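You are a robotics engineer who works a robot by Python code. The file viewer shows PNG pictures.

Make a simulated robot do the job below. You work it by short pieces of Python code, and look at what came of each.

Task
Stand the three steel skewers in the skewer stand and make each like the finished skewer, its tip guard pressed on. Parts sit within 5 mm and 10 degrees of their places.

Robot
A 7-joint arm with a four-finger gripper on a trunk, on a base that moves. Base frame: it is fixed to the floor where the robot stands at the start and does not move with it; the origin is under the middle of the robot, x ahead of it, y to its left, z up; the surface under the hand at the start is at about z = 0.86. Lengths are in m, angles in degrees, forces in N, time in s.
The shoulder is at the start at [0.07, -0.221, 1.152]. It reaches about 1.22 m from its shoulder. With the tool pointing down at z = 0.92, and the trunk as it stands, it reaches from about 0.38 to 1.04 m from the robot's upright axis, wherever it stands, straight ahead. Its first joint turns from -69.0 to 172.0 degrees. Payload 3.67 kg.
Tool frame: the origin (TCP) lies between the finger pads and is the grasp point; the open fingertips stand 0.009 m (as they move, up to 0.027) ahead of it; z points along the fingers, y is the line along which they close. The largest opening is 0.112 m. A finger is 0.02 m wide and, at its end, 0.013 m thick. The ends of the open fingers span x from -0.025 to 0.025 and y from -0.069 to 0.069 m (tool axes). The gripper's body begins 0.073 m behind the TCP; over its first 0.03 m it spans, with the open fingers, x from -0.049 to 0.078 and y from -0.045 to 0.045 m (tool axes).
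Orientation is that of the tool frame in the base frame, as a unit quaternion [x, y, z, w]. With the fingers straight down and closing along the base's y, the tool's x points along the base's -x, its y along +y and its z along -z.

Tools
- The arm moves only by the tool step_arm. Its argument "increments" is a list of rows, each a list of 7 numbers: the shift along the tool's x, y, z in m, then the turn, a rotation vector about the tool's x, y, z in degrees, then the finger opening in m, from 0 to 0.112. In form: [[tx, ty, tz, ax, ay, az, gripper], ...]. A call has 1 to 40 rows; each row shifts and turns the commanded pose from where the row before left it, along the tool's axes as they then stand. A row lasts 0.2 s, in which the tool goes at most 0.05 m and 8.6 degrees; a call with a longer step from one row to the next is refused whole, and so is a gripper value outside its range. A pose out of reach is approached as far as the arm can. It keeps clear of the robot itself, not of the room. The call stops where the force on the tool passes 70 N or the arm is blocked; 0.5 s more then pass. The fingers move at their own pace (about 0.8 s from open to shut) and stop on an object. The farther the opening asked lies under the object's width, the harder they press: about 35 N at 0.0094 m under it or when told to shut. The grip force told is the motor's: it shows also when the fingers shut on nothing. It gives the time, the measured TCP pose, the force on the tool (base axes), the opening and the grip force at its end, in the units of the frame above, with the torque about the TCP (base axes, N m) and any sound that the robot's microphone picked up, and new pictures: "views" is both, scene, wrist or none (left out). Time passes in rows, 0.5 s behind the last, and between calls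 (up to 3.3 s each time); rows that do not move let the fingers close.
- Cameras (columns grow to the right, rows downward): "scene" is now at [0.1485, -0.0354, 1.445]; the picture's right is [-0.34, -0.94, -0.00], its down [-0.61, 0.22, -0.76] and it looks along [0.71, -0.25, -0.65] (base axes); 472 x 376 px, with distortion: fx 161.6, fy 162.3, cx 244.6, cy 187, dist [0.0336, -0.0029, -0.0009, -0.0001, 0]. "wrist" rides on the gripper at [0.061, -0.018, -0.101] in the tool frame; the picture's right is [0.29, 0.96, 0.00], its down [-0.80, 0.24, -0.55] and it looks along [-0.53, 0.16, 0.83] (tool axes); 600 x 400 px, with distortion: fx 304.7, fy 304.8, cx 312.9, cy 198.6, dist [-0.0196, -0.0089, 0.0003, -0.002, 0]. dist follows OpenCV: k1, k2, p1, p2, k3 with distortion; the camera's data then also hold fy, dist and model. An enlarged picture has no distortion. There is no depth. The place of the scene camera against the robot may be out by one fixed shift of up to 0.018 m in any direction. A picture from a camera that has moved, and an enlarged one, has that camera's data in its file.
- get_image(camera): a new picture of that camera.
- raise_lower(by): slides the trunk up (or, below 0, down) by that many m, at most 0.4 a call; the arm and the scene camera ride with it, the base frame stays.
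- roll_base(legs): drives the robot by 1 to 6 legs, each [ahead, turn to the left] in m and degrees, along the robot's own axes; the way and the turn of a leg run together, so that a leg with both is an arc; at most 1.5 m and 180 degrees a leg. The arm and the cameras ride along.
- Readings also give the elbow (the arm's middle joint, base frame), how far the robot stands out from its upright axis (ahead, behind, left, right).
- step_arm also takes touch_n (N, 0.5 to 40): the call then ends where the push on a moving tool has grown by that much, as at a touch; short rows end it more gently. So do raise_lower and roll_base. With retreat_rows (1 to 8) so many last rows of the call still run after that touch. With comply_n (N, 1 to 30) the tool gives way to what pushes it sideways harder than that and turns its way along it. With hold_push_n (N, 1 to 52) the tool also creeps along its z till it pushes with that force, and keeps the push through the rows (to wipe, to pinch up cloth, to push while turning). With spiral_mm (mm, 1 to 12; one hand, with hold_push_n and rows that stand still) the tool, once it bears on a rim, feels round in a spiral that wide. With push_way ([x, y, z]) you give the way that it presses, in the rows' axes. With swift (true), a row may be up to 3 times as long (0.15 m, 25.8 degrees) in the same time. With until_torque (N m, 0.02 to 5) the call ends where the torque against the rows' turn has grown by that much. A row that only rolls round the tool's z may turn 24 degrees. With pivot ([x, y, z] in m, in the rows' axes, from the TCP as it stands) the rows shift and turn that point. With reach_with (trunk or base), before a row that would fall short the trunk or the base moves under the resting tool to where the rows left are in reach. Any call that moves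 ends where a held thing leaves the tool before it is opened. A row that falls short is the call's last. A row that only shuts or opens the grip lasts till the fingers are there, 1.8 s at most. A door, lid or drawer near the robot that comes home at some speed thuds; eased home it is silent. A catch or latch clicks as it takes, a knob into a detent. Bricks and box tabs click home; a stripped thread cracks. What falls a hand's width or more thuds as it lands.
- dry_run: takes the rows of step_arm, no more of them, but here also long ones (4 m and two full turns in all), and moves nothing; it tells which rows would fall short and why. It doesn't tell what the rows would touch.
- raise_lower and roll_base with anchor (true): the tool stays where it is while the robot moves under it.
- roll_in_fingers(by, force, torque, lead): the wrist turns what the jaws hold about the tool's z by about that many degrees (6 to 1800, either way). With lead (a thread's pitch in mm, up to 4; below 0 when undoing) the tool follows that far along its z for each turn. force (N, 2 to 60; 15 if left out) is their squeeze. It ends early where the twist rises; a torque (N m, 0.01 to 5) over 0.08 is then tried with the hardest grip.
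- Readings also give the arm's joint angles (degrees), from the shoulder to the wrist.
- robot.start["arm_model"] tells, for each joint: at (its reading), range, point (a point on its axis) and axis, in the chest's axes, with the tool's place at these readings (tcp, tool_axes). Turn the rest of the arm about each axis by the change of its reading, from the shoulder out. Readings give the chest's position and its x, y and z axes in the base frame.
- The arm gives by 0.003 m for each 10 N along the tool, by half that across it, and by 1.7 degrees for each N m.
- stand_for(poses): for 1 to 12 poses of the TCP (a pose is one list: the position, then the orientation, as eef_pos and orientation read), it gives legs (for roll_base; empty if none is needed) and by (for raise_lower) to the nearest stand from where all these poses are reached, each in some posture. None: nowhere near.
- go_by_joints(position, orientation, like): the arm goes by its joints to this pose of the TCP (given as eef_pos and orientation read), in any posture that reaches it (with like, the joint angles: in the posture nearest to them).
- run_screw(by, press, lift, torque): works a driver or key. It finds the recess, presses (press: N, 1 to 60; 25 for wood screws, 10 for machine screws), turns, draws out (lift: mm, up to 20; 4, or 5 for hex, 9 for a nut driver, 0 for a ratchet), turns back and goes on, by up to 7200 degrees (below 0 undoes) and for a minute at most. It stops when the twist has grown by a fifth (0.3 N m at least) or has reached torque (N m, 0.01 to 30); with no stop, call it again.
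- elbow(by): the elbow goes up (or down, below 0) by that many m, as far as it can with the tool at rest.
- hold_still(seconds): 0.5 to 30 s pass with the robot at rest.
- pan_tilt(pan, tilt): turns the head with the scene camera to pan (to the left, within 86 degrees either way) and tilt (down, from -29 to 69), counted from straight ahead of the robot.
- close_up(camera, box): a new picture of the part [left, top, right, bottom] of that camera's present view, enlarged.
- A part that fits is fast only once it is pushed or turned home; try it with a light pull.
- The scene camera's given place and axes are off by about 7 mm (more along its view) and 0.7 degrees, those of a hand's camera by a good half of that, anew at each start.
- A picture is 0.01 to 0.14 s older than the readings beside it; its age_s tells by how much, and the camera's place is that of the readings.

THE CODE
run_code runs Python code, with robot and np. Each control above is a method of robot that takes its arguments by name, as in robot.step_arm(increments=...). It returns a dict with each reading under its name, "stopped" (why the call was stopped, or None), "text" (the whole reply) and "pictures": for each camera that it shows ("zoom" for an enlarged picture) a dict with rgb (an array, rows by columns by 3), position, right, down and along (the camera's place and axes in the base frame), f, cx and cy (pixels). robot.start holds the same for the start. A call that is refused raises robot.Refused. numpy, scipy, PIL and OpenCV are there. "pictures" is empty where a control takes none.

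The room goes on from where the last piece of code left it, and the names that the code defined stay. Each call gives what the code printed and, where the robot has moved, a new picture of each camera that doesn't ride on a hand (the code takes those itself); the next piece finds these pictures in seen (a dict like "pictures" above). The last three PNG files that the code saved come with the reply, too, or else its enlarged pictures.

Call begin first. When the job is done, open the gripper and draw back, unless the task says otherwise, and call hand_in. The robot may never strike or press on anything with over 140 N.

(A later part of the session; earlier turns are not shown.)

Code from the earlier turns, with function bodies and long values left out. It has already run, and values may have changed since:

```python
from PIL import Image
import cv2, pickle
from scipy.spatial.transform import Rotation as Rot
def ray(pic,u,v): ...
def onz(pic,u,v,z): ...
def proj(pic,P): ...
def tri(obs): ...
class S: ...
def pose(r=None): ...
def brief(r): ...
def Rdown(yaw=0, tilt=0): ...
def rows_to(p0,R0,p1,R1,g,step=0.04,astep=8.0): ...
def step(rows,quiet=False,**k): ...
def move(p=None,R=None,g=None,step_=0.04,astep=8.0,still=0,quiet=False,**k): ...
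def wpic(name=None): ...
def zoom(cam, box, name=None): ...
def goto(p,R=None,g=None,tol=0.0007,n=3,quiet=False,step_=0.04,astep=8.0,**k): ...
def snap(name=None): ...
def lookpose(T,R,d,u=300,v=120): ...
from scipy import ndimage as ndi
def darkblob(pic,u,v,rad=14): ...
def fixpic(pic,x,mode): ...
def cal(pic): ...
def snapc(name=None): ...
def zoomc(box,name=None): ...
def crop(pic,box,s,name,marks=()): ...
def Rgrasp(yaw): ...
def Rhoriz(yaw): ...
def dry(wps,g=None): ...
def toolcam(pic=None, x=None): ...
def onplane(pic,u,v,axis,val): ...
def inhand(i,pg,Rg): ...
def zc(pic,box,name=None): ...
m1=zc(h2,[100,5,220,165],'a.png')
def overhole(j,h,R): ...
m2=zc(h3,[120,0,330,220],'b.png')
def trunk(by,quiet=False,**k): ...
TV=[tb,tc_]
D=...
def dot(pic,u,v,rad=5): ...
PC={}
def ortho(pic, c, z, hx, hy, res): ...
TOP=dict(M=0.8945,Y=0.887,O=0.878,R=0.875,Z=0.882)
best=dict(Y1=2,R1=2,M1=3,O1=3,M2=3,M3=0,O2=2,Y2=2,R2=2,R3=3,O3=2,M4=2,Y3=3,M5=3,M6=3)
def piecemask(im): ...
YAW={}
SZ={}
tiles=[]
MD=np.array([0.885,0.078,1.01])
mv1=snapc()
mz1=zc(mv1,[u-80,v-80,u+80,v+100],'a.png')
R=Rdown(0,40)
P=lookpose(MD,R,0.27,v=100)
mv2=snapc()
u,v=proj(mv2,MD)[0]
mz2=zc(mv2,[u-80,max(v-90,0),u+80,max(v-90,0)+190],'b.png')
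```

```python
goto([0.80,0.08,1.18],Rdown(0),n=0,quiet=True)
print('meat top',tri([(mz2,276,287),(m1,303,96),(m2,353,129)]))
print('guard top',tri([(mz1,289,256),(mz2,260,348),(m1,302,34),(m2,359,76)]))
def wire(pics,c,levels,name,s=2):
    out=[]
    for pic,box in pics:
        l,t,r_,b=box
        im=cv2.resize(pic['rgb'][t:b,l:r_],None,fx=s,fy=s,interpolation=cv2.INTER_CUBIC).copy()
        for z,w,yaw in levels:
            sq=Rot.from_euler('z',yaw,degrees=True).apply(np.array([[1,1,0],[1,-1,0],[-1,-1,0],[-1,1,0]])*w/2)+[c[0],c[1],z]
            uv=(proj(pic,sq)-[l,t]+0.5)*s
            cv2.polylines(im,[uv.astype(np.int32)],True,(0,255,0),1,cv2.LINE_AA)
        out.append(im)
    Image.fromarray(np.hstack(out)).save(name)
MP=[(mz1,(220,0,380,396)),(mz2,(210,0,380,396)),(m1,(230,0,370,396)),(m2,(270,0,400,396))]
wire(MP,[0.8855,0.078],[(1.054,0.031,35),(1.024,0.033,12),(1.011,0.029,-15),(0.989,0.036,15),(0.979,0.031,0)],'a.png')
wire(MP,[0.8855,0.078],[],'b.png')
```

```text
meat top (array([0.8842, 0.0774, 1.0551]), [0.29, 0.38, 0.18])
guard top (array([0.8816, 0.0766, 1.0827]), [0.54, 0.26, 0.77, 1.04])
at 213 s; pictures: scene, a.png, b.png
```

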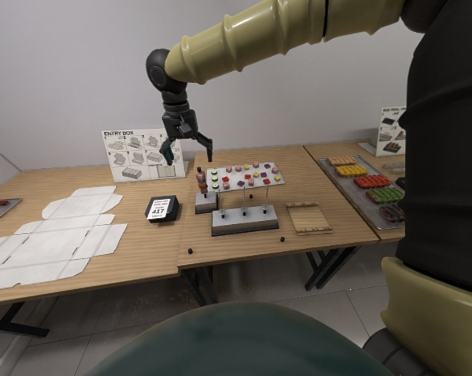

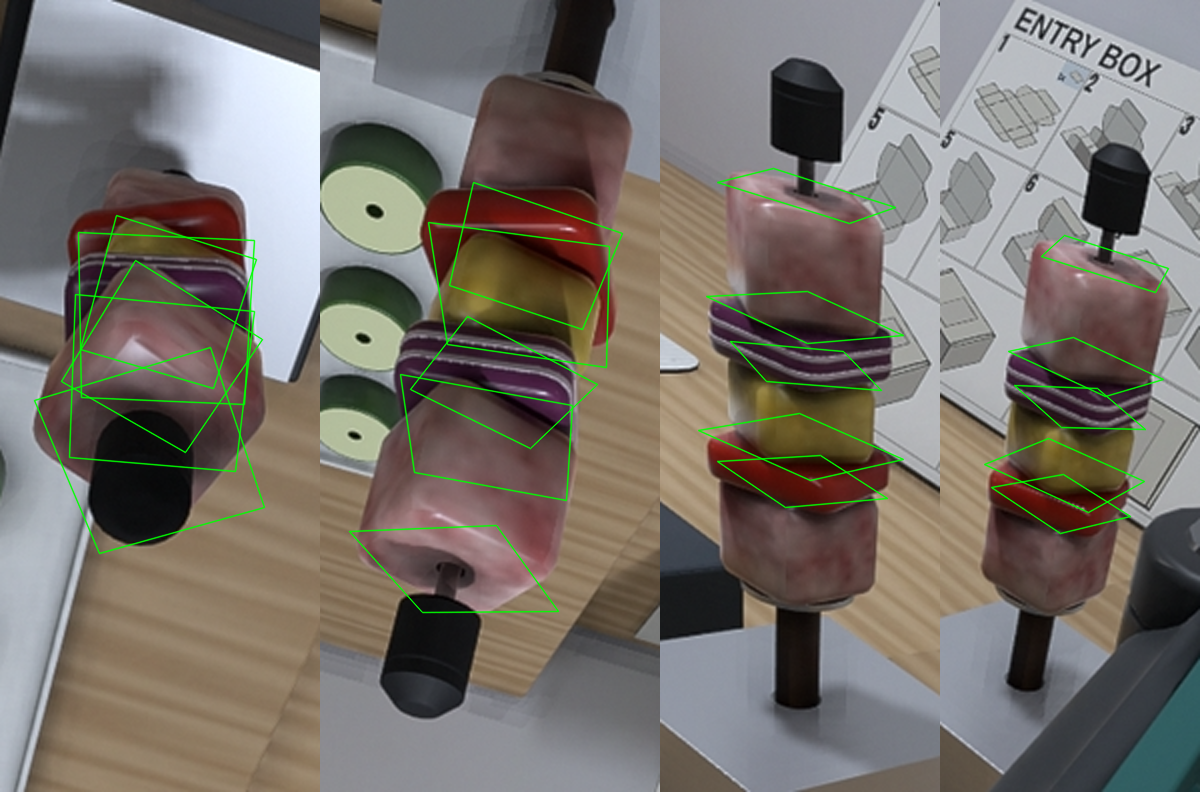

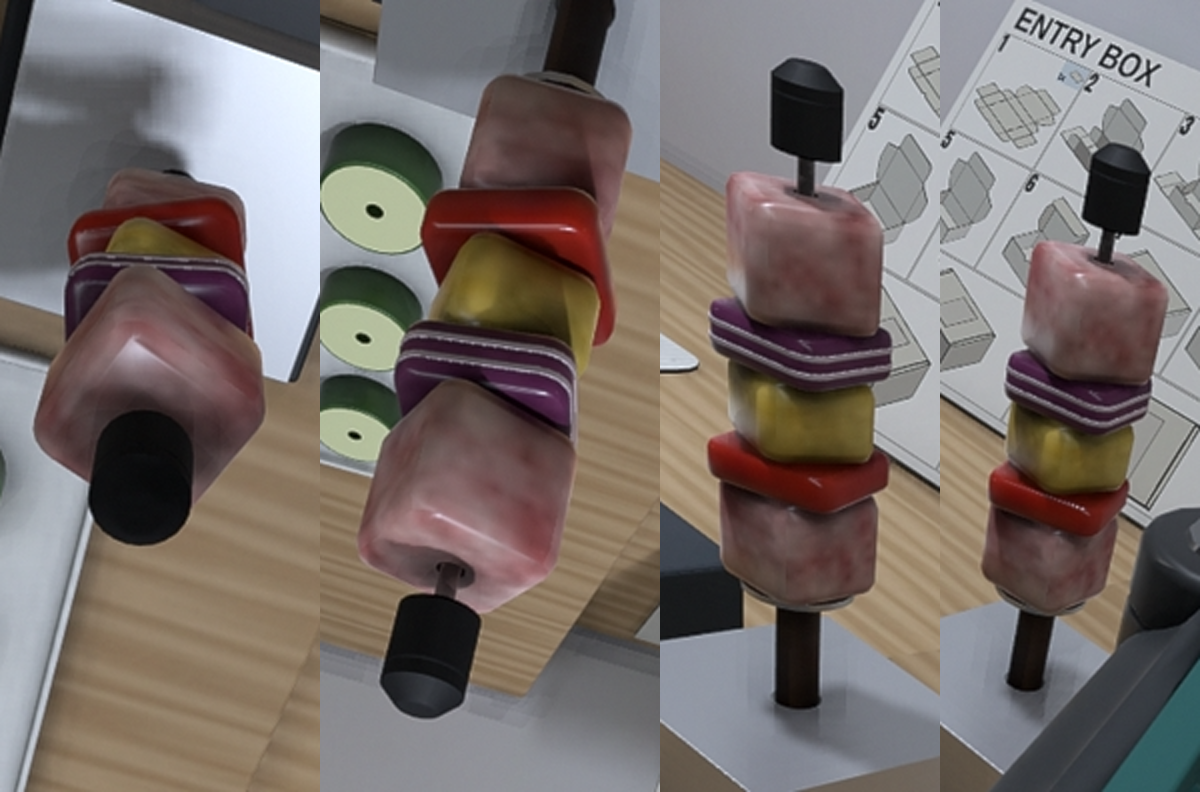

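```python
def eyaw(pic,off,a,b,z):
    A=onz(pic,a[0]/2+off,a[1]/2,z); B=onz(pic,b[0]/2+off,b[1]/2,z); d=B-A
    return round((np.degrees(np.arctan2(d[1],d[0]))+45)%90-45,1)
print('meat1',eyaw(mz1,220,(122,168),(228,183),.952),eyaw(mz2,50,(500,76),(617,102),.951))
print('pep',eyaw(mz1,220,(82,214),(215,197),.98),eyaw(mz2,50,(440,190),(590,188),.98))
print('pine',eyaw(mz1,220,(150,220),(212,251),.99),eyaw(mz2,50,(497,235),(590,281),.99))
print('onion',eyaw(mz1,220,(90,255),(228,259),1.012),eyaw(mz2,50,(425,321),(560,340),1.012))
print('meat2',eyaw(mz1,220,(150,268),(252,340),1.027),eyaw(mz1,220,(135,340),(45,425),1.052),eyaw(mz2,50,(470,380),(565,435),1.026),eyaw(mz2,50,(430,515),(545,560),1.052))
TIPV=[]
for P in ([0.70,-0.09,1.17],[0.76,-0.09,1.15]):
    goto(P,Rdown(0),n=0); TIPV.append(snapc('v%d.png'%len(TIPV)))
goto([0.66,-0.09,1.15],Rdown(0,20),n=0); TIPV.append(snapc('v2.png'))
```

```text
meat1 9.7 8.6
pep 24.8 25.2
pine -9.1 -11.0
onion 15.9 15.1
meat2 -18.6 -28.9 -20.5 -9.9
t 214.3 p [ 0.6965 -0.0873  1.1705] z [ 0.002 -0.    -1.   ] y [0.008 1.    0.   ] F [0.2, -0.5, 0.3] T [-0.06, 0.01, -0.03] gap 0.112 gf 0.2 STOP None 
    ['mean force: [-0.75, -0.95, -0.57]', "joints allow a turn about the tool's z of: [130.0, -260.0]"]
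t 215.3 p [ 0.7639 -0.0902  1.1496] z [ 0.    -0.002 -1.   ] y [-0.002  1.    -0.002] F [-0.2, -0.5, -0.1] T [0.01, -0.01, -0.02] gap 0.112 gf 0.1 STOP None 
    ['mean force: [0.82, 0.1, 0.03]', "joints allow a turn about the tool's z of: [170.0, -250.0]"]
t 216.9 p [ 0.6581 -0.0901  1.1495] z [ 0.335  0.006 -0.942] y [0.001 1.    0.006] F [-0.2, -0.5, 0.1] T [0.0, 0.01, -0.02] gap 0.112 gf 0.1 STOP None 
    ['mean force: [-0.6, 0.02, -0.23]', "joints allow a turn about the tool's z of: [90.0, -260.0]"]
at 217 s; pictures: scene, v0.png, v1.png, v2.png
```

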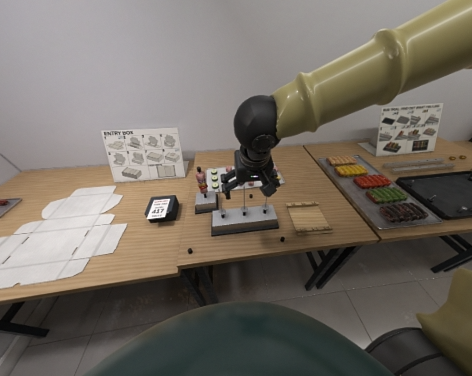

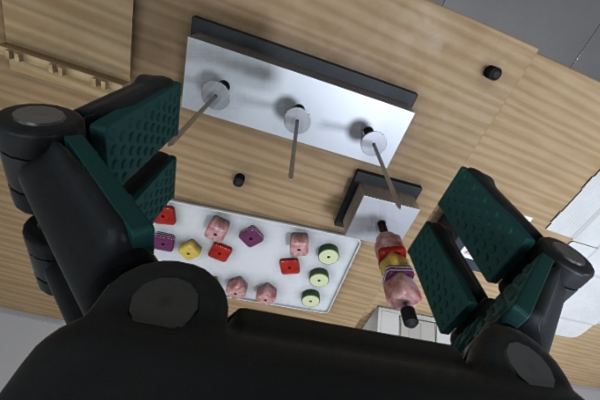

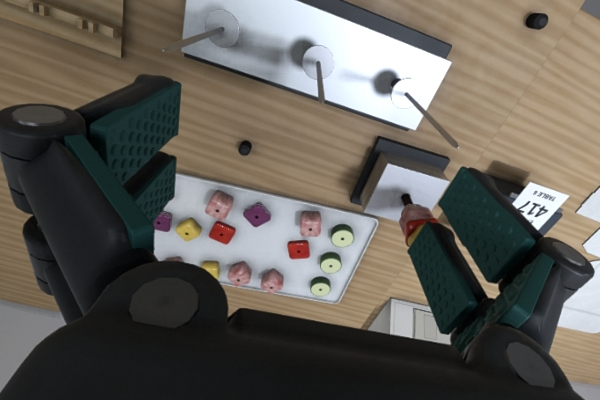

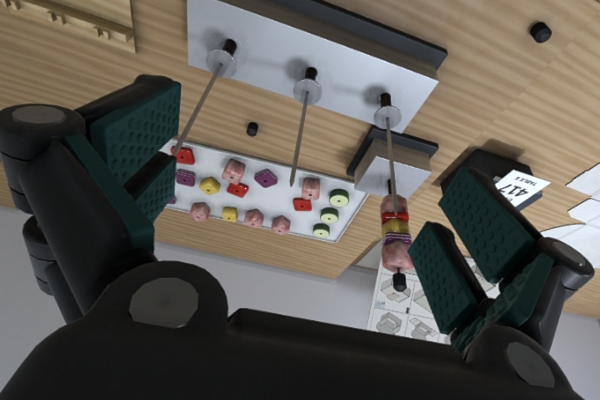

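```python
MYAW=[9,25,-10,15,-20]
a,b,c=TIPV
TIP=np.zeros((3,3))
for j,o in enumerate([[(a,399,209),(b,457,148)],[(a,290,179),(b,322,103),(c,291,187)],[(b,163,50),(c,172,156)]]):
    TIP[j],e=tri(o); print(j,TIP[j],e)
for j,o in enumerate([[(a,374,143),(b,405,93),(c,387,116)],[(a,297,120),(b,318,62),(c,307,91)],[(a,215,95),(b,223,28),(c,221,64)]]):
    print('disc',j,tri(o))
print('guard',tri([(a,493,73),(b,536,21),(c,541,33)]),tri([(a,239,180),(b,245,148),(c,252,129)]))
WID=dict(M=0.032,Y=0.030,O=0.033,R=0.036,Z=0.036)
PC['Z2']=onz(TV[3],416,170,0.882); PC['Z3']=onz(TV[3],399,230,0.882)
def outline(n):
    c=PC[n][:2]; w=WID[n[0]]/2
    t=np.linspace(0,2*np.pi,72,endpoint=False); d=np.stack([np.cos(t),np.sin(t)],1)
    if n[0]=='Z': return c+d*w
    k=(np.abs(d)**8).sum(1)**(-1/8); q=d*k[:,None]*w
    a=np.radians(YAW[n]); return c+q@np.array([[np.cos(a),np.sin(a)],[-np.sin(a),np.cos(a)]])
# tray rim corners
rim=[onz(TV[3],479,77,0.871),onz(TV[4],118,40,0.871),onz(TV[0],194,183,0.871),onz(TV[1],393,200,0.871)]; print(np.array(rim))
def rimpts():
    return np.vstack([np.linspace(rim[i][:2],rim[(i+1)%4][:2],200) for i in range(4)])
def clearance(n,yaw,gap,left):
    a=np.radians(yaw); Rm=np.array([[np.cos(a),-np.sin(a)],[np.sin(a),np.cos(a)]]); out=[]
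    for m in list(left)+['rim']:
        if m==n: continue
        q=np.abs(((rimpts() if m=='rim' else outline(m))-PC[n][:2])@Rm)
        dx=q[:,0]-0.025; dy=np.abs(q[:,1]-(gap/2+0.008))-0.008
        d=np.where((dx<0)&(dy<0),np.maximum(dx,dy),np.hypot(np.maximum(dx,0),np.maximum(dy,0)))
        out.append((round(d.min()*1000,1),m))
    return [(float(a),b) for a,b in sorted(out)[:2]]
LEFT=set(PC)
for n in best:
    for yaw in (YAW[n],YAW[n]-90*np.sign(YAW[n]+1e-6)):
        print(n,round(yaw),clearance(n,yaw,WID[n[0]]+0.009,LEFT),end='   ')
    print()
```

```text
0 [ 0.7508 -0.0002  1.0776] [0.16, 0.16]
1 [ 0.7497 -0.0897  1.0766] [0.41, 0.15, 0.31]
2 [ 0.7475 -0.1783  1.0774] [0.13, 0.13]
disc 0 (array([0.7511, 0.0016, 0.9458]), [0.68, 0.35, 0.34])
disc 1 (array([ 0.7493, -0.09  ,  0.9485]), [0.14, 0.2, 0.06])
disc 2 (array([ 0.7468, -0.178 ,  0.9511]), [0.87, 0.52, 0.35])
guard (array([0.6457, 0.1356, 0.8689]), [0.41, 0.85, 0.48]) (array([ 0.8963, -0.1469,  0.8661]), [0.36, 0.26, 0.11])
[[ 0.9548  0.0735  0.871 ]
 [ 0.9682 -0.3536  0.871 ]
 [ 1.1848 -0.3511  0.871 ]
 [ 1.1698  0.0863  0.871 ]]
Y1 24 [(-7.9, 'rim'), (7.2, 'R1')]   Y1 -66 [(-3.9, 'rim'), (8.9, 'M3')]   
R1 9 [(0.5, 'rim'), (9.9, 'Y1')]   R1 -81 [(-7.9, 'rim'), (3.5, 'O2')]   
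M1 -18 [(-4.9, 'rim'), (0.1, 'O1')]   M1 72 [(-7.7, 'rim'), (1.8, 'R2')]   
O1 -41 [(-2.7, 'rim'), (-2.4, 'M1')]   O1 49 [(-3.3, 'rim'), (3.8, 'M1')]   
M2 16 [(-4.7, 'rim'), (-1.5, 'Z1')]   M2 -74 [(-7.8, 'rim'), (8.8, 'Z1')]   
M3 -41 [(-7.7, 'rim'), (5.0, 'O3')]   M3 49 [(-7.8, 'rim'), (10.7, 'Y1')]   
O2 0 [(-7.5, 'Y2'), (15.7, 'M3')]   O2 -90 [(3.7, 'R1'), (14.7, 'Y2')]   
Y2 -45 [(-7.4, 'O2'), (-7.4, 'R2')]   Y2 45 [(-7.9, 'O2'), (-6.6, 'R2')]   
R2 -14 [(-8.0, 'Y2'), (16.5, 'M1')]   R2 76 [(2.6, 'M1'), (8.8, 'Y2')]   
R3 22 [(-1.6, 'Z2'), (17.6, 'Z1')]   R3 -68 [(8.4, 'Z2'), (8.5, 'M2')]   
O3 14 [(10.6, 'M4'), (12.3, 'rim')]   O3 -76 [(4.7, 'rim'), (7.8, 'M3')]   
M4 29 [(-6.0, 'rim'), (5.9, 'Y3')]   M4 -61 [(-7.5, 'rim'), (16.0, 'O3')]   
Y3 15 [(-3.1, 'M5'), (6.3, 'rim')]   Y3 -75 [(-1.2, 'rim'), (16.2, 'M5')]   
M5 43 [(-4.6, 'Y3'), (1.8, 'M6')]   M5 -47 [(-2.0, 'M6'), (1.5, 'Y3')]   
M6 -35 [(-4.0, 'M5'), (0.5, 'rim')]   M6 55 [(-0.6, 'rim'), (6.9, 'M5')]
at 217 s; pictures: none, as the robot has not moved
```

```python
ZT=1.155   # travel height of the TCP
FT=0.0262  # fingertips ahead of the TCP
def hover(n,yaw,gap,ztip,shift=0.0,name='a.png'):
    R=Rdown(yaw); p,_=pose()
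    tgt=np.r_[PC[n][:2],ztip+FT]+R.apply([shift,0,0])
    if p[2]<ZT-0.01 and np.linalg.norm(p[:2]-tgt[:2])>0.03: move([p[0],p[1],ZT],quiet=True)
    if np.linalg.norm(p[:2]-tgt[:2])>0.03: move([tgt[0],tgt[1],ZT],R,g=gap,quiet=True)
    goto(tgt+[0,0,0.04],R,g=gap,n=1)
    pic=snapc(); z=TOP[n[0]]
    u,v=proj(pic,np.r_[PC[n][:2],z])[0]; uu,vv=dot(pic,u,v,10)
    P=onz(pic,uu,vv,z); print(n,'seen',P,'diff',(P-PC[n])[:2]*1000)
    if name: crop(pic,[200,60,440,300],3,name,[(u,v),(uu,vv)])
    return P,tgt,R
P,tgt,R=hover('M1',YAW['M1'],0.043,0.880)
print(S.last['elbow'])
```

```text
t 223.0 p [ 0.9913 -0.1663  0.9459] z [ 0.001 -0.004 -1.   ] y [ 0.308  0.951 -0.004] F [-0.7, 0.0, -0.5] T [-0.03, -0.01, 0.02] gap 0.0428 gf 0.0 STOP None 
    ['mean force: [0.16, -0.78, 0.22]', "joints allow a turn about the tool's z of: [170.0, -240.0]"]
M1 seen [ 0.9915 -0.1671  0.8945] diff [ 0.1433 -0.7576]
[0.6696, -0.4573, 1.3708]
at 223 s; pictures: scene, a.png
```

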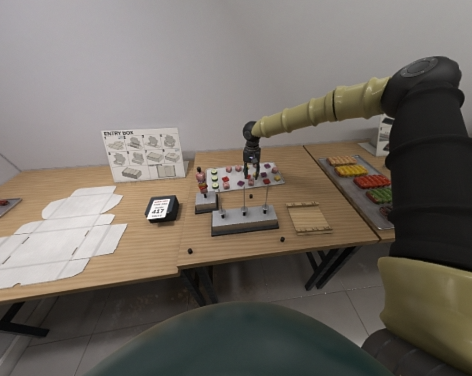

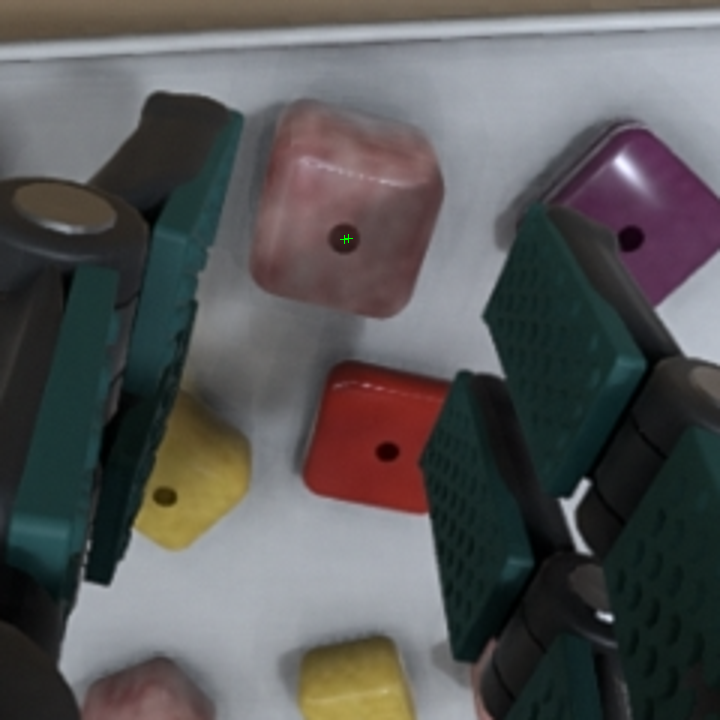

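```python
tgt[:2]=(P[:2]+tgt[:2])/2
goto(tgt+[0,0,0.018],R,n=1,quiet=True)
goto(tgt,R,step_=0.006,touch_n=4,n=1)
q0=snapc('a.png')
r=step([[0,0,0,0,0,0,0.027]]*3)
pg,Rg=pose()
q1=snapc('b.png')
```

```text
t 226.4 p [ 0.9924 -0.1659  0.9056] z [ 0.001 -0.004 -1.   ] y [ 0.308  0.951 -0.004] F [-0.4, -0.7, 0.4] T [0.03, 0.0, -0.02] gap 0.0428 gf 0.2 STOP None 
    ['mean force: [0.28, -0.2, 0.11]', "joints allow a turn about the tool's z of: [170.0, -240.0]"]
t 227.4 p [ 0.9917 -0.1657  0.9067] z [ 0.001 -0.004 -1.   ] y [ 0.308  0.951 -0.004] F [-0.5, -0.3, -0.4] T [-0.01, 0.01, -0.03] gap 0.0312 gf 14.4 STOP None 
    ['mean force: [0.08, 0.07, 0.16]', "joints allow a turn about the tool's z of: [170.0, -240.0]"]
at 227 s; pictures: scene, a.png, b.png
```

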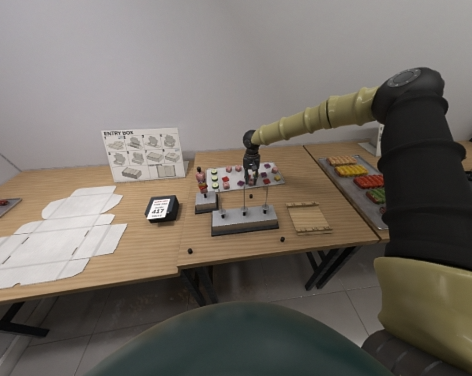

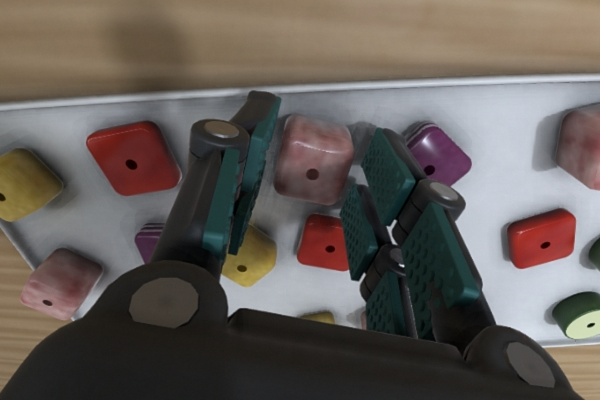

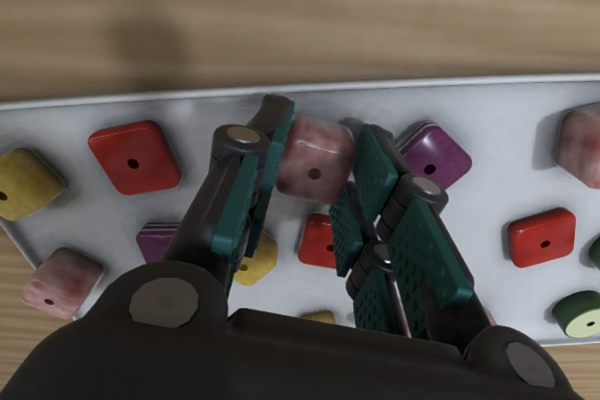

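```python
TRAY=0.865
def holeinhand(ztop,guess=(0,0)):
    pic=wpic(); tc=toolcam(); tc['rgb']=pic['rgb']
    u,v=proj(tc,[guess[0],guess[1],ztop])[0]; uu,vv=dot(tc,u,v,11)
    return onplane(tc,uu,vv,2,ztop),(uu,vv)
def lift():
    p,R=pose(); move(p+[0,0,0.03],step_=0.015,quiet=True); move([p[0],p[1],ZT],quiet=True)
ztop=pg[2]-TOP['M']; zbot=pg[2]-TRAY
print(holeinhand(ztop))
lift()
R=Rdown(MYAW[0])
move([TIP[0][0],TIP[0][1],ZT],R,quiet=True)
hh,uv=holeinhand(ztop); print(hh,uv)
HB=np.array([hh[0],hh[1],zbot])
goto(TIP[0]+[0,0,0.008]-R.apply(HB),R,tol=0.0005)
p,Rm=pose(); print('err',(p+Rm.apply(HB)-TIP[0])*1000)
w=snapc(); crop(w,[200,40,440,280],3,'a.png',proj(w,[TIP[0],TIP[0]-[0,0,0.05],TIP[0]-[0,0,0.126],p+Rm.apply(hh)]))
def szoom(P,half=20,name=None):
    sp=robot.get_image(camera='scene')['pictures']['scene']; u,v=proj(sp,P)[0]; u-=3.5
    return zoom('scene',[u-half*1.25,v-half,u+half*1.25,v+half],name)
zs=szoom(TIP[0],name='b.png')
```

```text
(array([ 0.0011, -0.0005,  0.0122]), (np.float64(314.19237288135594), np.float64(173.5813559322034)))
[ 0.001  -0.0007  0.0122] (np.float64(313.47833852701984), np.float64(173.62233031846165))
t 235.2 p [0.7514 0.0011 1.1264] z [-0.002  0.002 -1.   ] y [-0.152  0.988  0.002] F [-0.1, -0.7, -0.5] T [-0.01, -0.01, 0.02] gap 0.0312 gf 14.2 STOP None 
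    ['mean force: [0.33, 0.3, -0.31]', "joints allow a turn about the tool's z of: [160.0, -250.0]"]
err [-0.3021  0.5232  7.0915]
at 235 s; pictures: scene, a.png, b.png
```

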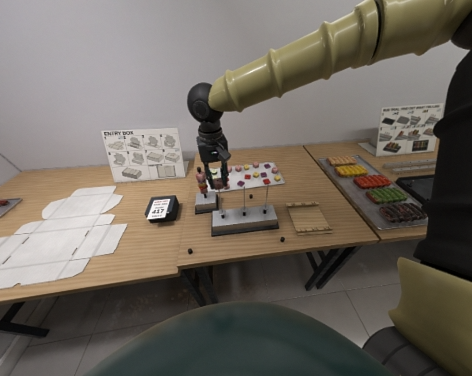

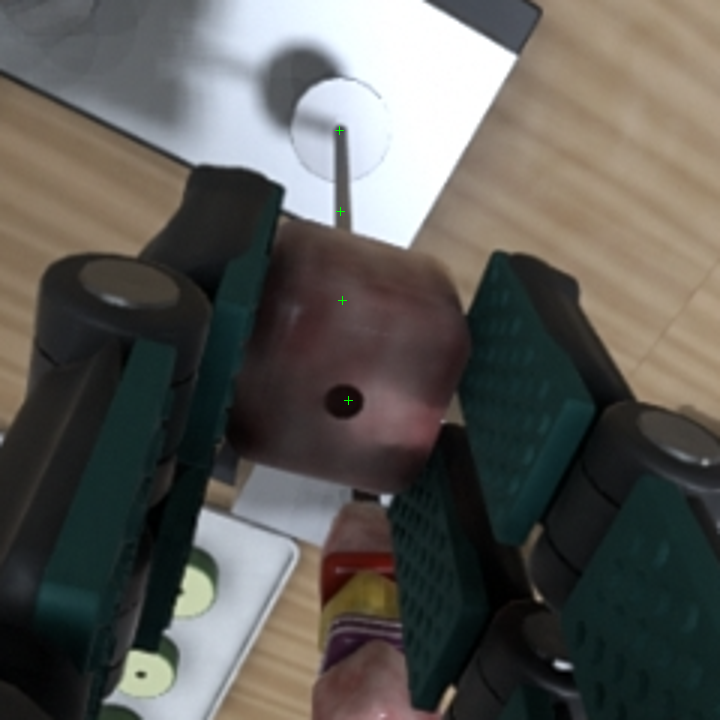

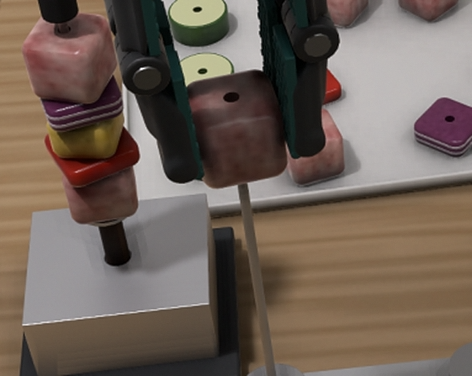

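```python
for i in range(4):
    p,Rm=pose()
    r=move(p-[0,0,0.006],step_=0.002,touch_n=4,still=2)
    p,Rm=pose(); print('   err',(p+Rm.apply(HB)-TIP[0])*1000)
    if r['stopped']: break
zs=szoom(TIP[0],name='b.png')
w=snapc(); crop(w,[200,40,440,280],3,'a.png')
```

```text
t 236.5 p [0.7511 0.0029 1.1216] z [-0.002  0.002 -1.   ] y [-0.152  0.988  0.002] F [-1.3, -0.7, -0.4] T [0.02, 0.0, -0.04] gap 0.0312 gf 14.0 STOP None 
    ['mean force: [-0.26, 0.31, -0.56]', "joints allow a turn about the tool's z of: [160.0, -250.0]"]
   err [-0.6021  2.3232  2.2915]
t 237.6 p [0.7509 0.0033 1.1147] z [-0.002  0.002 -1.   ] y [-0.152  0.988  0.002] F [1.2, 0.2, -0.8] T [-0.01, 0.0, 0.01] gap 0.0312 gf 14.2 STOP None 
    ['mean force: [-0.17, 0.23, -0.23]', "joints allow a turn about the tool's z of: [160.0, -250.0]"]
   err [-0.8021  2.7232 -4.6085]
t 238.8 p [0.7498 0.0027 1.1079] z [-0.002  0.002 -1.   ] y [-0.152  0.988  0.002] F [0.0, -0.3, -0.9] T [0.0, 0.01, -0.01] gap 0.0312 gf 14.0 STOP None 
    ['mean force: [0.11, 0.12, -0.1]', "joints allow a turn about the tool's z of: [160.0, -250.0]"]
   err [ -1.9021   2.1232 -11.4085]
t 240.0 p [0.7494 0.0034 1.1046] z [-0.002  0.002 -1.   ] y [-0.152  0.988  0.002] F [0.0, -0.8, -0.6] T [0.04, -0.02, 0.0] gap 0.0312 gf 14.6 STOP None 
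    ['mean force: [0.24, 0.67, -0.25]', "joints allow a turn about the tool's z of: [160.0, -250.0]"]
   err [ -2.3021   2.8232 -14.7085]
at 240 s; pictures: scene, b.png, a.png
```

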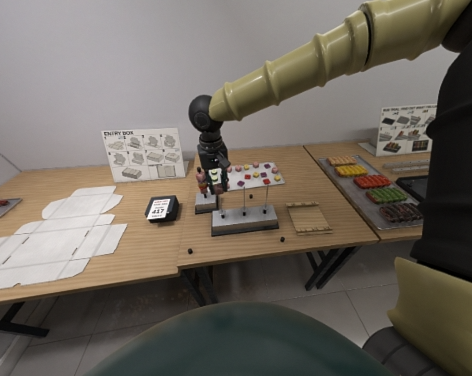

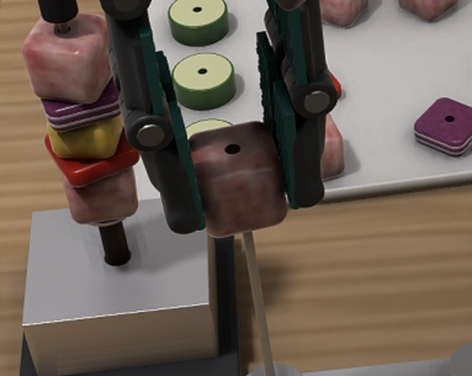

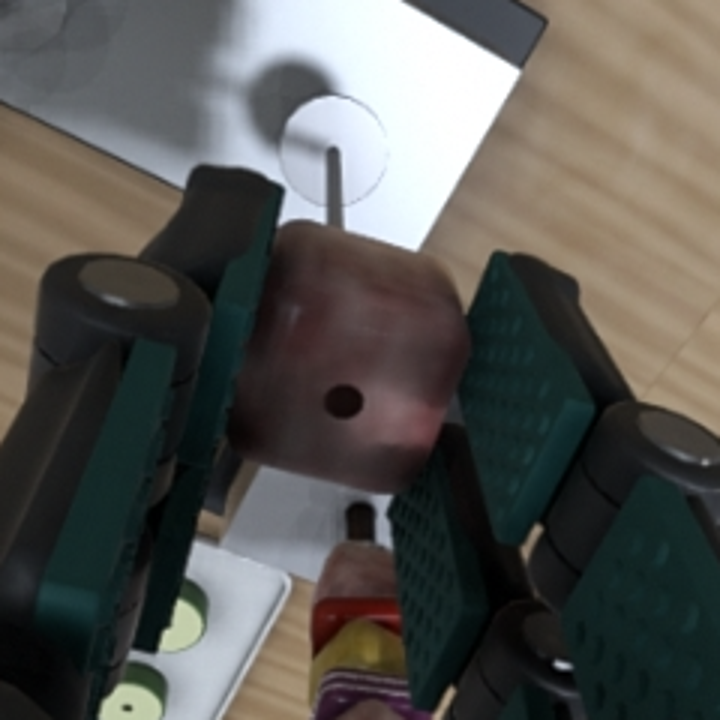

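```python
axy=(TIP[0]-R.apply(HB))[:2]
for z in (1.09,1.075,1.06,1.045,1.03,1.02):
    r=move([*axy,z],R,step_=0.004,touch_n=6,still=2)
    if r['stopped']: break
zs=szoom(TIP[0]-[0,0,0.06],half=30,name='b.png')
w=snapc('a.png')
```

```text
t 241.6 p [ 0.753  -0.0001  1.0882] z [ 0.004 -0.006 -1.   ] y [-0.154  0.988 -0.006] F [0.1, 1.2, -1.0] T [0.03, -0.01, -0.03] gap 0.0312 gf 14.1 STOP None 
    ['mean force: [0.26, -0.26, -0.12]', "joints allow a turn about the tool's z of: [160.0, -250.0]"]
t 242.9 p [0.7516 0.0006 1.0758] z [-0.002  0.004 -1.   ] y [-0.159  0.987  0.004] F [0.7, 0.1, -0.7] T [0.0, -0.01, 0.01] gap 0.0312 gf 14.0 STOP None 
    ['mean force: [-0.07, -0.1, -0.52]', "joints allow a turn about the tool's z of: [170.0, -250.0]"]
t 244.4 p [0.751  0.0005 1.0591] z [-0.     0.004 -1.   ] y [-0.159  0.987  0.004] F [0.0, -0.2, 0.0] T [-0.02, -0.01, 0.03] gap 0.0312 gf 14.2 STOP None 
    ['mean force: [0.23, -0.1, -0.35]', "joints allow a turn about the tool's z of: [160.0, -250.0]"]
t 245.8 p [0.7512 0.0007 1.0457] z [ 0.009 -0.007 -1.   ] y [-0.157  0.987 -0.009] F [-0.3, -1.0, 0.0] T [0.02, -0.03, -0.02] gap 0.0312 gf 14.8 STOP None 
    ['mean force: [-0.15, 0.01, -0.3]', "joints allow a turn about the tool's z of: [160.0, -250.0]"]
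t 247.4 p [0.7516 0.0008 1.0287] z [-0.004  0.004 -1.   ] y [-0.152  0.988  0.004] F [0.1, -0.2, -0.3] T [-0.01, -0.01, 0.01] gap 0.0312 gf 14.2 STOP None 
    ['mean force: [0.06, 0.16, -0.9]', "joints allow a turn about the tool's z of: [160.0, -250.0]"]
t 248.6 p [ 0.7509 -0.0001  1.0219] z [-0.006 -0.004 -1.   ] y [-0.159  0.987 -0.004] F [0.9, 0.5, -0.8] T [0.0, -0.02, 0.0] gap 0.0312 gf 14.3 STOP None 
    ['mean force: [-0.31, -0.48, 0.27]', "joints allow a turn about the tool's z of: [160.0, -250.0]"]
at 249 s; pictures: scene, b.png, a.png
```

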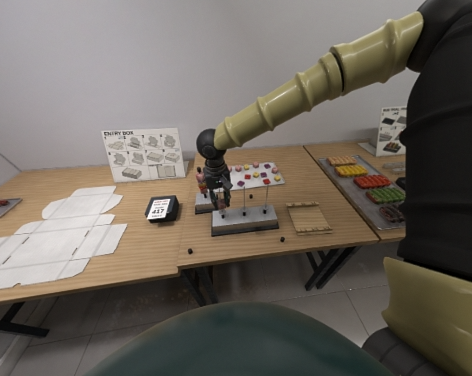

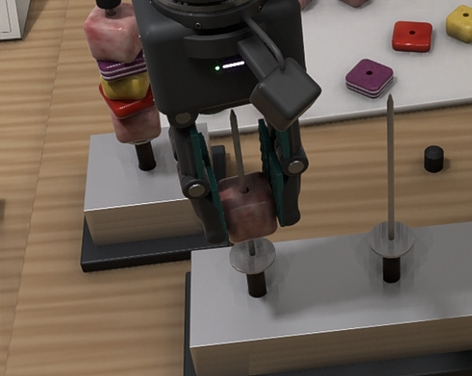

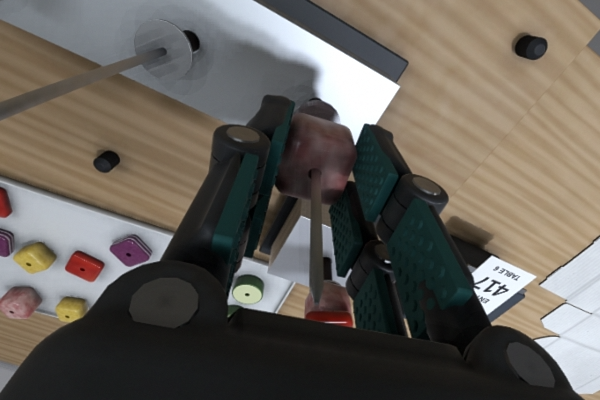

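```python
r=move([*axy,1.013],R,step_=0.004,touch_n=4,still=1)
r=step([[0,0,0,0,0,0,0.046]]*3)
w=snapc('a.png')
move([*axy,ZT],R,step_=0.03)
zs=szoom(TIP[0]-[0,0,0.08],half=25,name='b.png')
```

```text
t 249.7 p [ 0.7515 -0.0001  1.0121] z [ 0.004  0.006 -1.   ] y [-0.159  0.987  0.006] F [0.2, -0.8, -0.5] T [0.02, 0.01, -0.02] gap 0.0312 gf 14.3 STOP None 
    ["joints allow a turn about the tool's z of: [160.0, -250.0]"]
t 250.6 p [0.7525 0.0027 1.0129] z [ 0.004  0.006 -1.   ] y [-0.159  0.987  0.006] F [-0.3, 0.2, 0.2] T [0.01, 0.0, 0.0] gap 0.0461 gf 0.1 STOP None 
    ['mean force: [-0.15, -0.13, 0.03]', "joints allow a turn about the tool's z of: [160.0, -250.0]"]
t 252.2 p [ 0.7519 -0.0013  1.1554] z [ 0.004 -0.002 -1.   ] y [-0.152  0.988 -0.002] F [0.7, 0.1, 0.4] T [-0.01, -0.02, -0.01] gap 0.0461 gf 0.1 STOP None 
    ["joints allow a turn about the tool's z of: [160.0, -250.0]"]
at 252 s; pictures: scene, a.png, b.png
```

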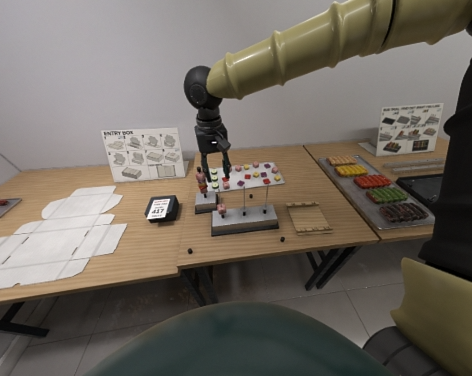

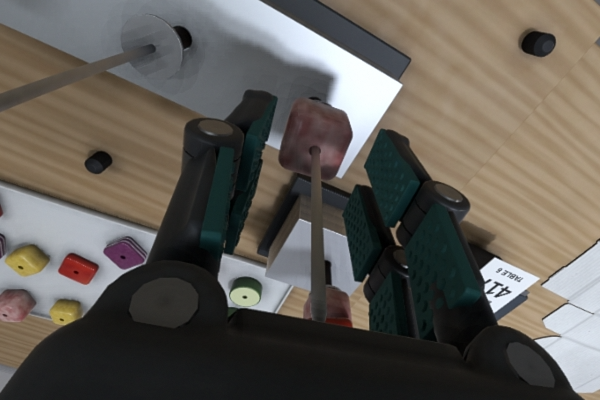

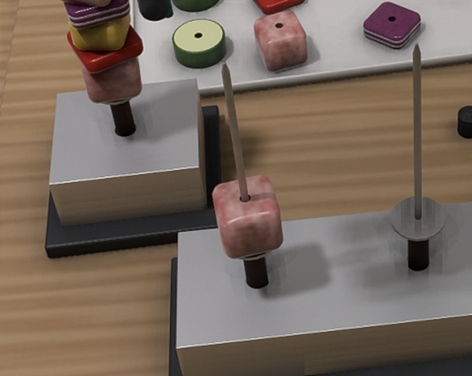

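```python
def tipview(j,name=None):
    R=Rdown(0); goto(TIP[j]-R.apply([-0.022,0,0.06]),R,g=0.06,n=0,quiet=True)
    w=snapc(); u,v=proj(w,TIP[j])[0]
    z=zc(w,[u-45,v-45,u+45,v+15])
    im=z['rgb'].copy()
    for P in (TIP[j],): 
        uu,vv=proj(z,P)[0]; cv2.drawMarker(im,(int(round(uu)),int(round(vv))),(0,255,0),cv2.MARKER_CROSS,11,1); print(uu,vv)
    if name: Image.fromarray(im).save(name)
    return z
z0=tipview(0,'a.png'); z1_=tipview(1,'b.png'); z2_=tipview(2,'c.png')
```

```text
304.9108707778707 299.19874059266556
303.1723780374425 298.1540486242867
299.45932936876085 298.76021393017527
at 256 s; pictures: scene, a.png, b.png, c.png
```

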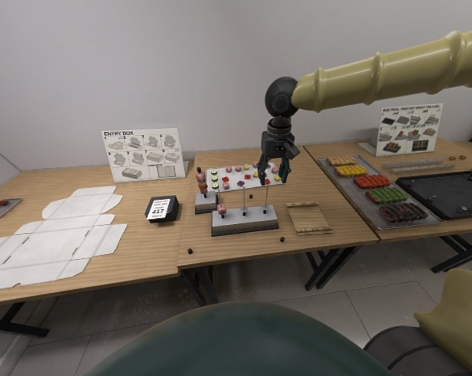

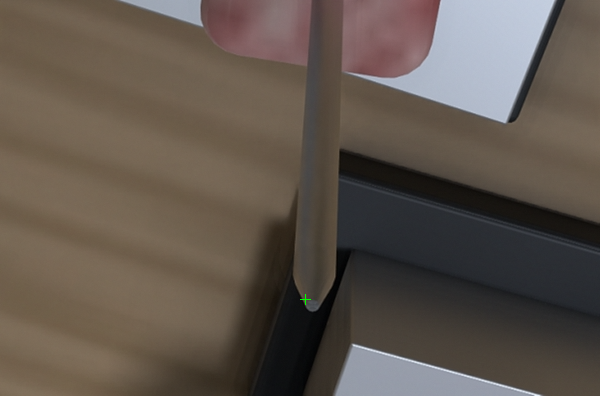

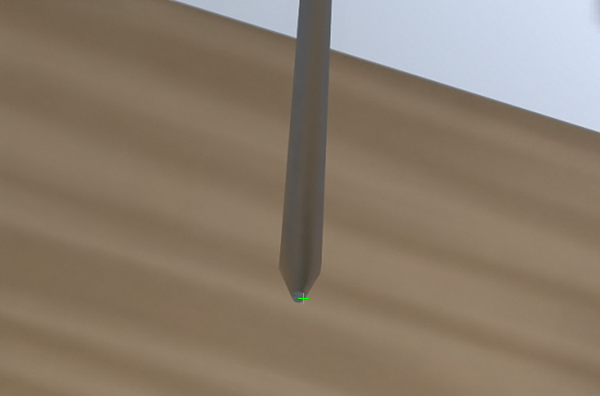

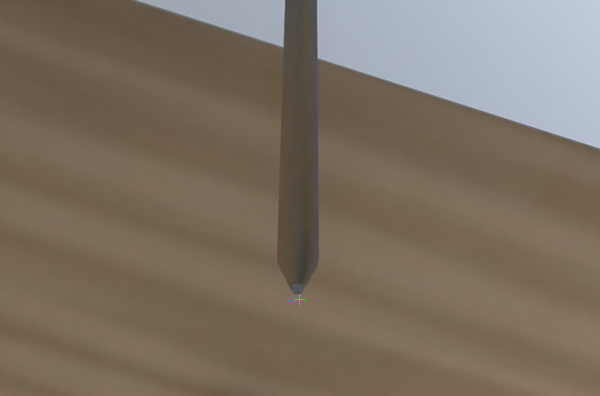

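```python
LEFT.discard('M1')
def descend(P,tgt,R,shift,floor=False):
    tgt=tgt.copy(); tgt[:2]=((P+R.apply([shift,0,0]))[:2]+tgt[:2])/2
    goto(tgt+[0,0,0.02],R,n=1,quiet=True)
    r=goto(tgt+[0,0,0.006 if floor else 0],R,step_=0.005,touch_n=4,n=1,quiet=True)
    if floor and not r['stopped']:
        r=move(tgt-[0,0,0.006],R,step_=0.001,touch_n=2.5)
    return r
P,tgt,R=hover('R1',YAW['R1'],0.047,0.865,shift=-0.004)
r=descend(P,tgt,R,-0.004,floor=True)
q0=snapc('b.png')
```

```text
t 262.4 p [ 0.9978 -0.2563  0.9305] z [ 0.001  0.008 -1.   ] y [-0.156  0.988  0.008] F [-0.1, 0.2, -0.6] T [0.0, 0.02, 0.0] gap 0.047 gf 0.0 STOP None 
    ['mean force: [0.29, -0.03, 0.17]', "joints allow a turn about the tool's z of: [210.0, -200.0]"]
R1 seen [ 0.9945 -0.2581  0.875 ] diff [-0.9929 -1.5931]
t 269.1 p [ 1.0002 -0.2562  0.8908] z [-0.004 -0.    -1.   ] y [-0.165  0.986  0.   ] F [0.0, -0.7, 0.8] T [0.04, -0.07, 0.0] gap 0.047 gf 0.1 STOP stopped in row 11: the force on the tool changed by as much as was asked; the commanded pose now lies on the row's line, as far along as the tool got 
    ["joints allow a turn about the tool's z of: [210.0, -200.0]", "stopped in row 11: the force on the tool changed by as much as was asked; the commanded pose now lies on the row's line, as far along as the tool got"]
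at 269 s; pictures: scene, a.png, b.png
```

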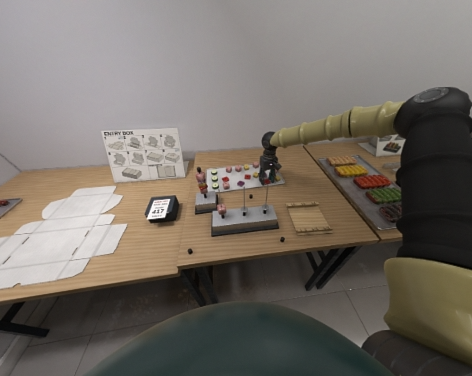

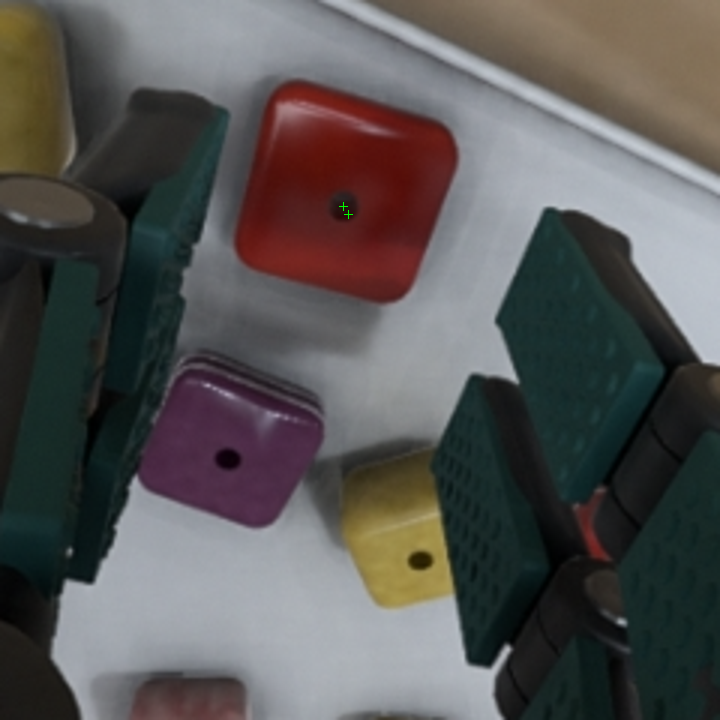

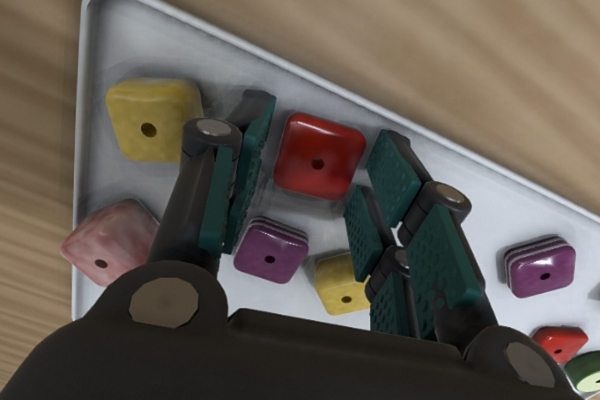

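```python
def grip(n,under=0.005):
    r=step([[0,0,0,0,0,0,WID[n[0]]-under]]*3)
    pg,Rg=pose(); S.ztop=pg[2]-TOP[n[0]]; S.zbot=pg[2]-TRAY; S.n=n; S.gap=r['finger_gap']
    assert r['grip_force']>5 and r['finger_gap']>WID[n[0]]-0.004
    LEFT.discard(n); return r
def carry(j,k,guess=(0,0),name='a.png'):
    lift(); R=Rdown(MYAW[k])
    move([TIP[j][0],TIP[j][1],ZT],R,quiet=True)
    assert abs(S.last['finger_gap']-S.gap)<0.002
    hh,uv=holeinhand(S.ztop,guess); print('hole in hand',hh)
    S.hh=hh; S.HB=np.array([hh[0],hh[1],S.zbot]); S.R=R; S.j=j; S.k=k
    goto(TIP[j]+[0,0,0.016]-R.apply(S.HB),R,n=0,quiet=True)
    goto(TIP[j]+[0,0,0.004]-R.apply(S.HB),R,tol=0.0006,n=4,quiet=True,step_=0.006)
    p,Rm=pose(); print('err',(p+Rm.apply(S.HB)-TIP[j])*1000)
    w=snapc()
    if name: crop(w,[220,60,420,260],3,name,list(proj(w,[TIP[j],TIP[j]-[0,0,0.04],TIP[j]-[0,0,0.08]]))+[uv])
STACK=[0.950,0.980,0.990,1.012,1.025,1.055]
def enter(depth=0.016):
    c0=S.last['chest position'][2]
    r=trunk(-depth,touch_n=3,quiet=True); S.sunk=c0-S.last['chest position'][2]
    p,Rm=pose(); print('entered: err',(p+Rm.apply(S.HB)-TIP[S.j])*1000,'F',r['wrist_force'],r['stopped'])
    return r['stopped'] is None
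def slide(name='c.png'):
    R=S.R; j=S.j
    axy=(TIP[j]-R.apply(S.HB))[:2]; zend=max(1.013,STACK[S.k]+S.zbot+0.003)
    z0=pose()[0][2]; n=int(np.ceil((z0-zend)/0.03))
    for z in np.linspace(z0,zend,n+1)[1:]:
        r=move([*axy,z],R,step_=0.005,touch_n=5,still=1,quiet=True)
        if r['stopped']: brief(r); return False
    brief(r)
    w=snapc(); crop(w,[220,80,420,330],2,'b.png')
    return True
def release(name='c.png'):
    R=S.R; j=S.j; axy=(TIP[j]-R.apply(S.HB))[:2]
    r=step([[0,0,0,0,0,0,S.gap+0.014]]*3,quiet=True)
    p,_=pose(); move([*axy,p[2]+0.03],R,step_=0.015,quiet=True)
    move([*axy,ZT-0.01],R,step_=0.03,quiet=True)
    trunk(1.171-S.last['chest position'][2],quiet=True) if abs(1.171-S.last['chest position'][2])>0.004 else None
    return szoom(TIP[1]-[0,0,0.07],half=32,name=name)
p,_=pose(); move(p+[0,0,0.0015],R,still=1)
grip('R1'); carry(0,1,guess=(0.004,0))
zs=szoom(TIP[0],name='b.png')
```

```text
t 269.6 p [ 0.9977 -0.2557  0.8929] z [-0.006 -0.004 -1.   ] y [-0.154  0.988 -0.004] F [0.0, -0.2, -0.1] T [0.01, -0.02, 0.02] gap 0.047 gf 0.1 STOP None 
    ["joints allow a turn about the tool's z of: [210.0, -200.0]"]
t 270.5 p [ 0.9993 -0.2549  0.8924] z [-0.006 -0.002 -1.   ] y [-0.154  0.988 -0.002] F [-0.3, -0.3, -0.3] T [-0.01, -0.03, -0.02] gap 0.0353 gf 14.1 STOP None 
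    ['mean force: [0.01, -0.09, -0.14]', "joints allow a turn about the tool's z of: [210.0, -200.0]"]
hole in hand [ 0.0037 -0.0004  0.0174]
err [1.4705 0.2778 3.1841]
at 281 s; pictures: scene, a.png, b.png
```

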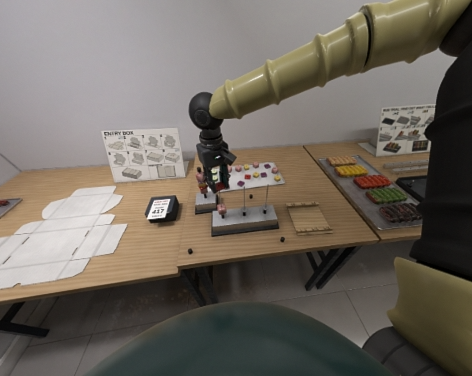

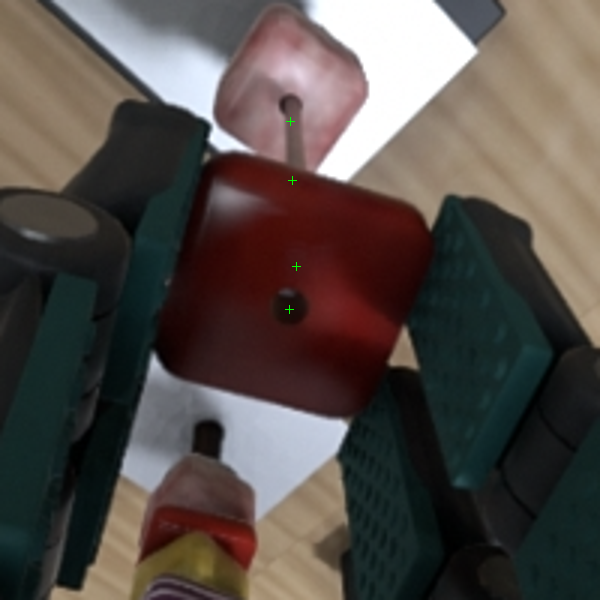

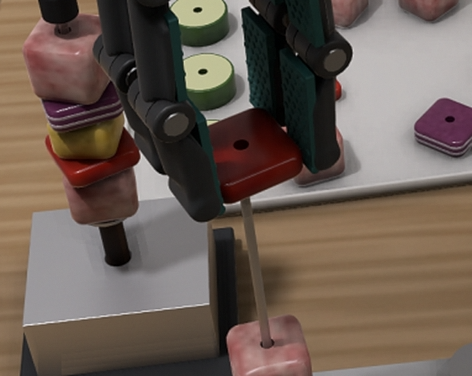

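```python
def trim(tol=0.0008,n=6,gain=0.45):
    for i in range(n):
        p,Rm=pose(); e=(p+Rm.apply(S.HB)-TIP[S.j]); print('  trim',e*1000)
        if np.linalg.norm(e[:2])<tol: return True
        d=np.r_[-e[:2]*gain,0]
        step([[*Rm.inv().apply(d),0,0,0,S.grip],[0,0,0,0,0,0,S.grip]],quiet=True)
    return False
trim()
if enter():
    if slide(): release()
```

```text
trim [1.4705 0.2778 3.1841]
  trim [0.7241 0.1896 2.9771]
entered: err [  0.1241  -0.2104 -10.8229] F [-0.1, 0.6, 0.5] None
t 288.3 p [0.7556 0.0024 1.0155] z [-0.002 -0.    -1.   ] y [-0.422  0.907  0.   ] F [-0.5, 0.1, 0.5] T [0.02, 0.02, 0.01] gap 0.0353 gf 13.5 STOP None 
    ["joints allow a turn about the tool's z of: [180.0, -230.0]"]
at 293 s; pictures: scene, b.png, c.png
```

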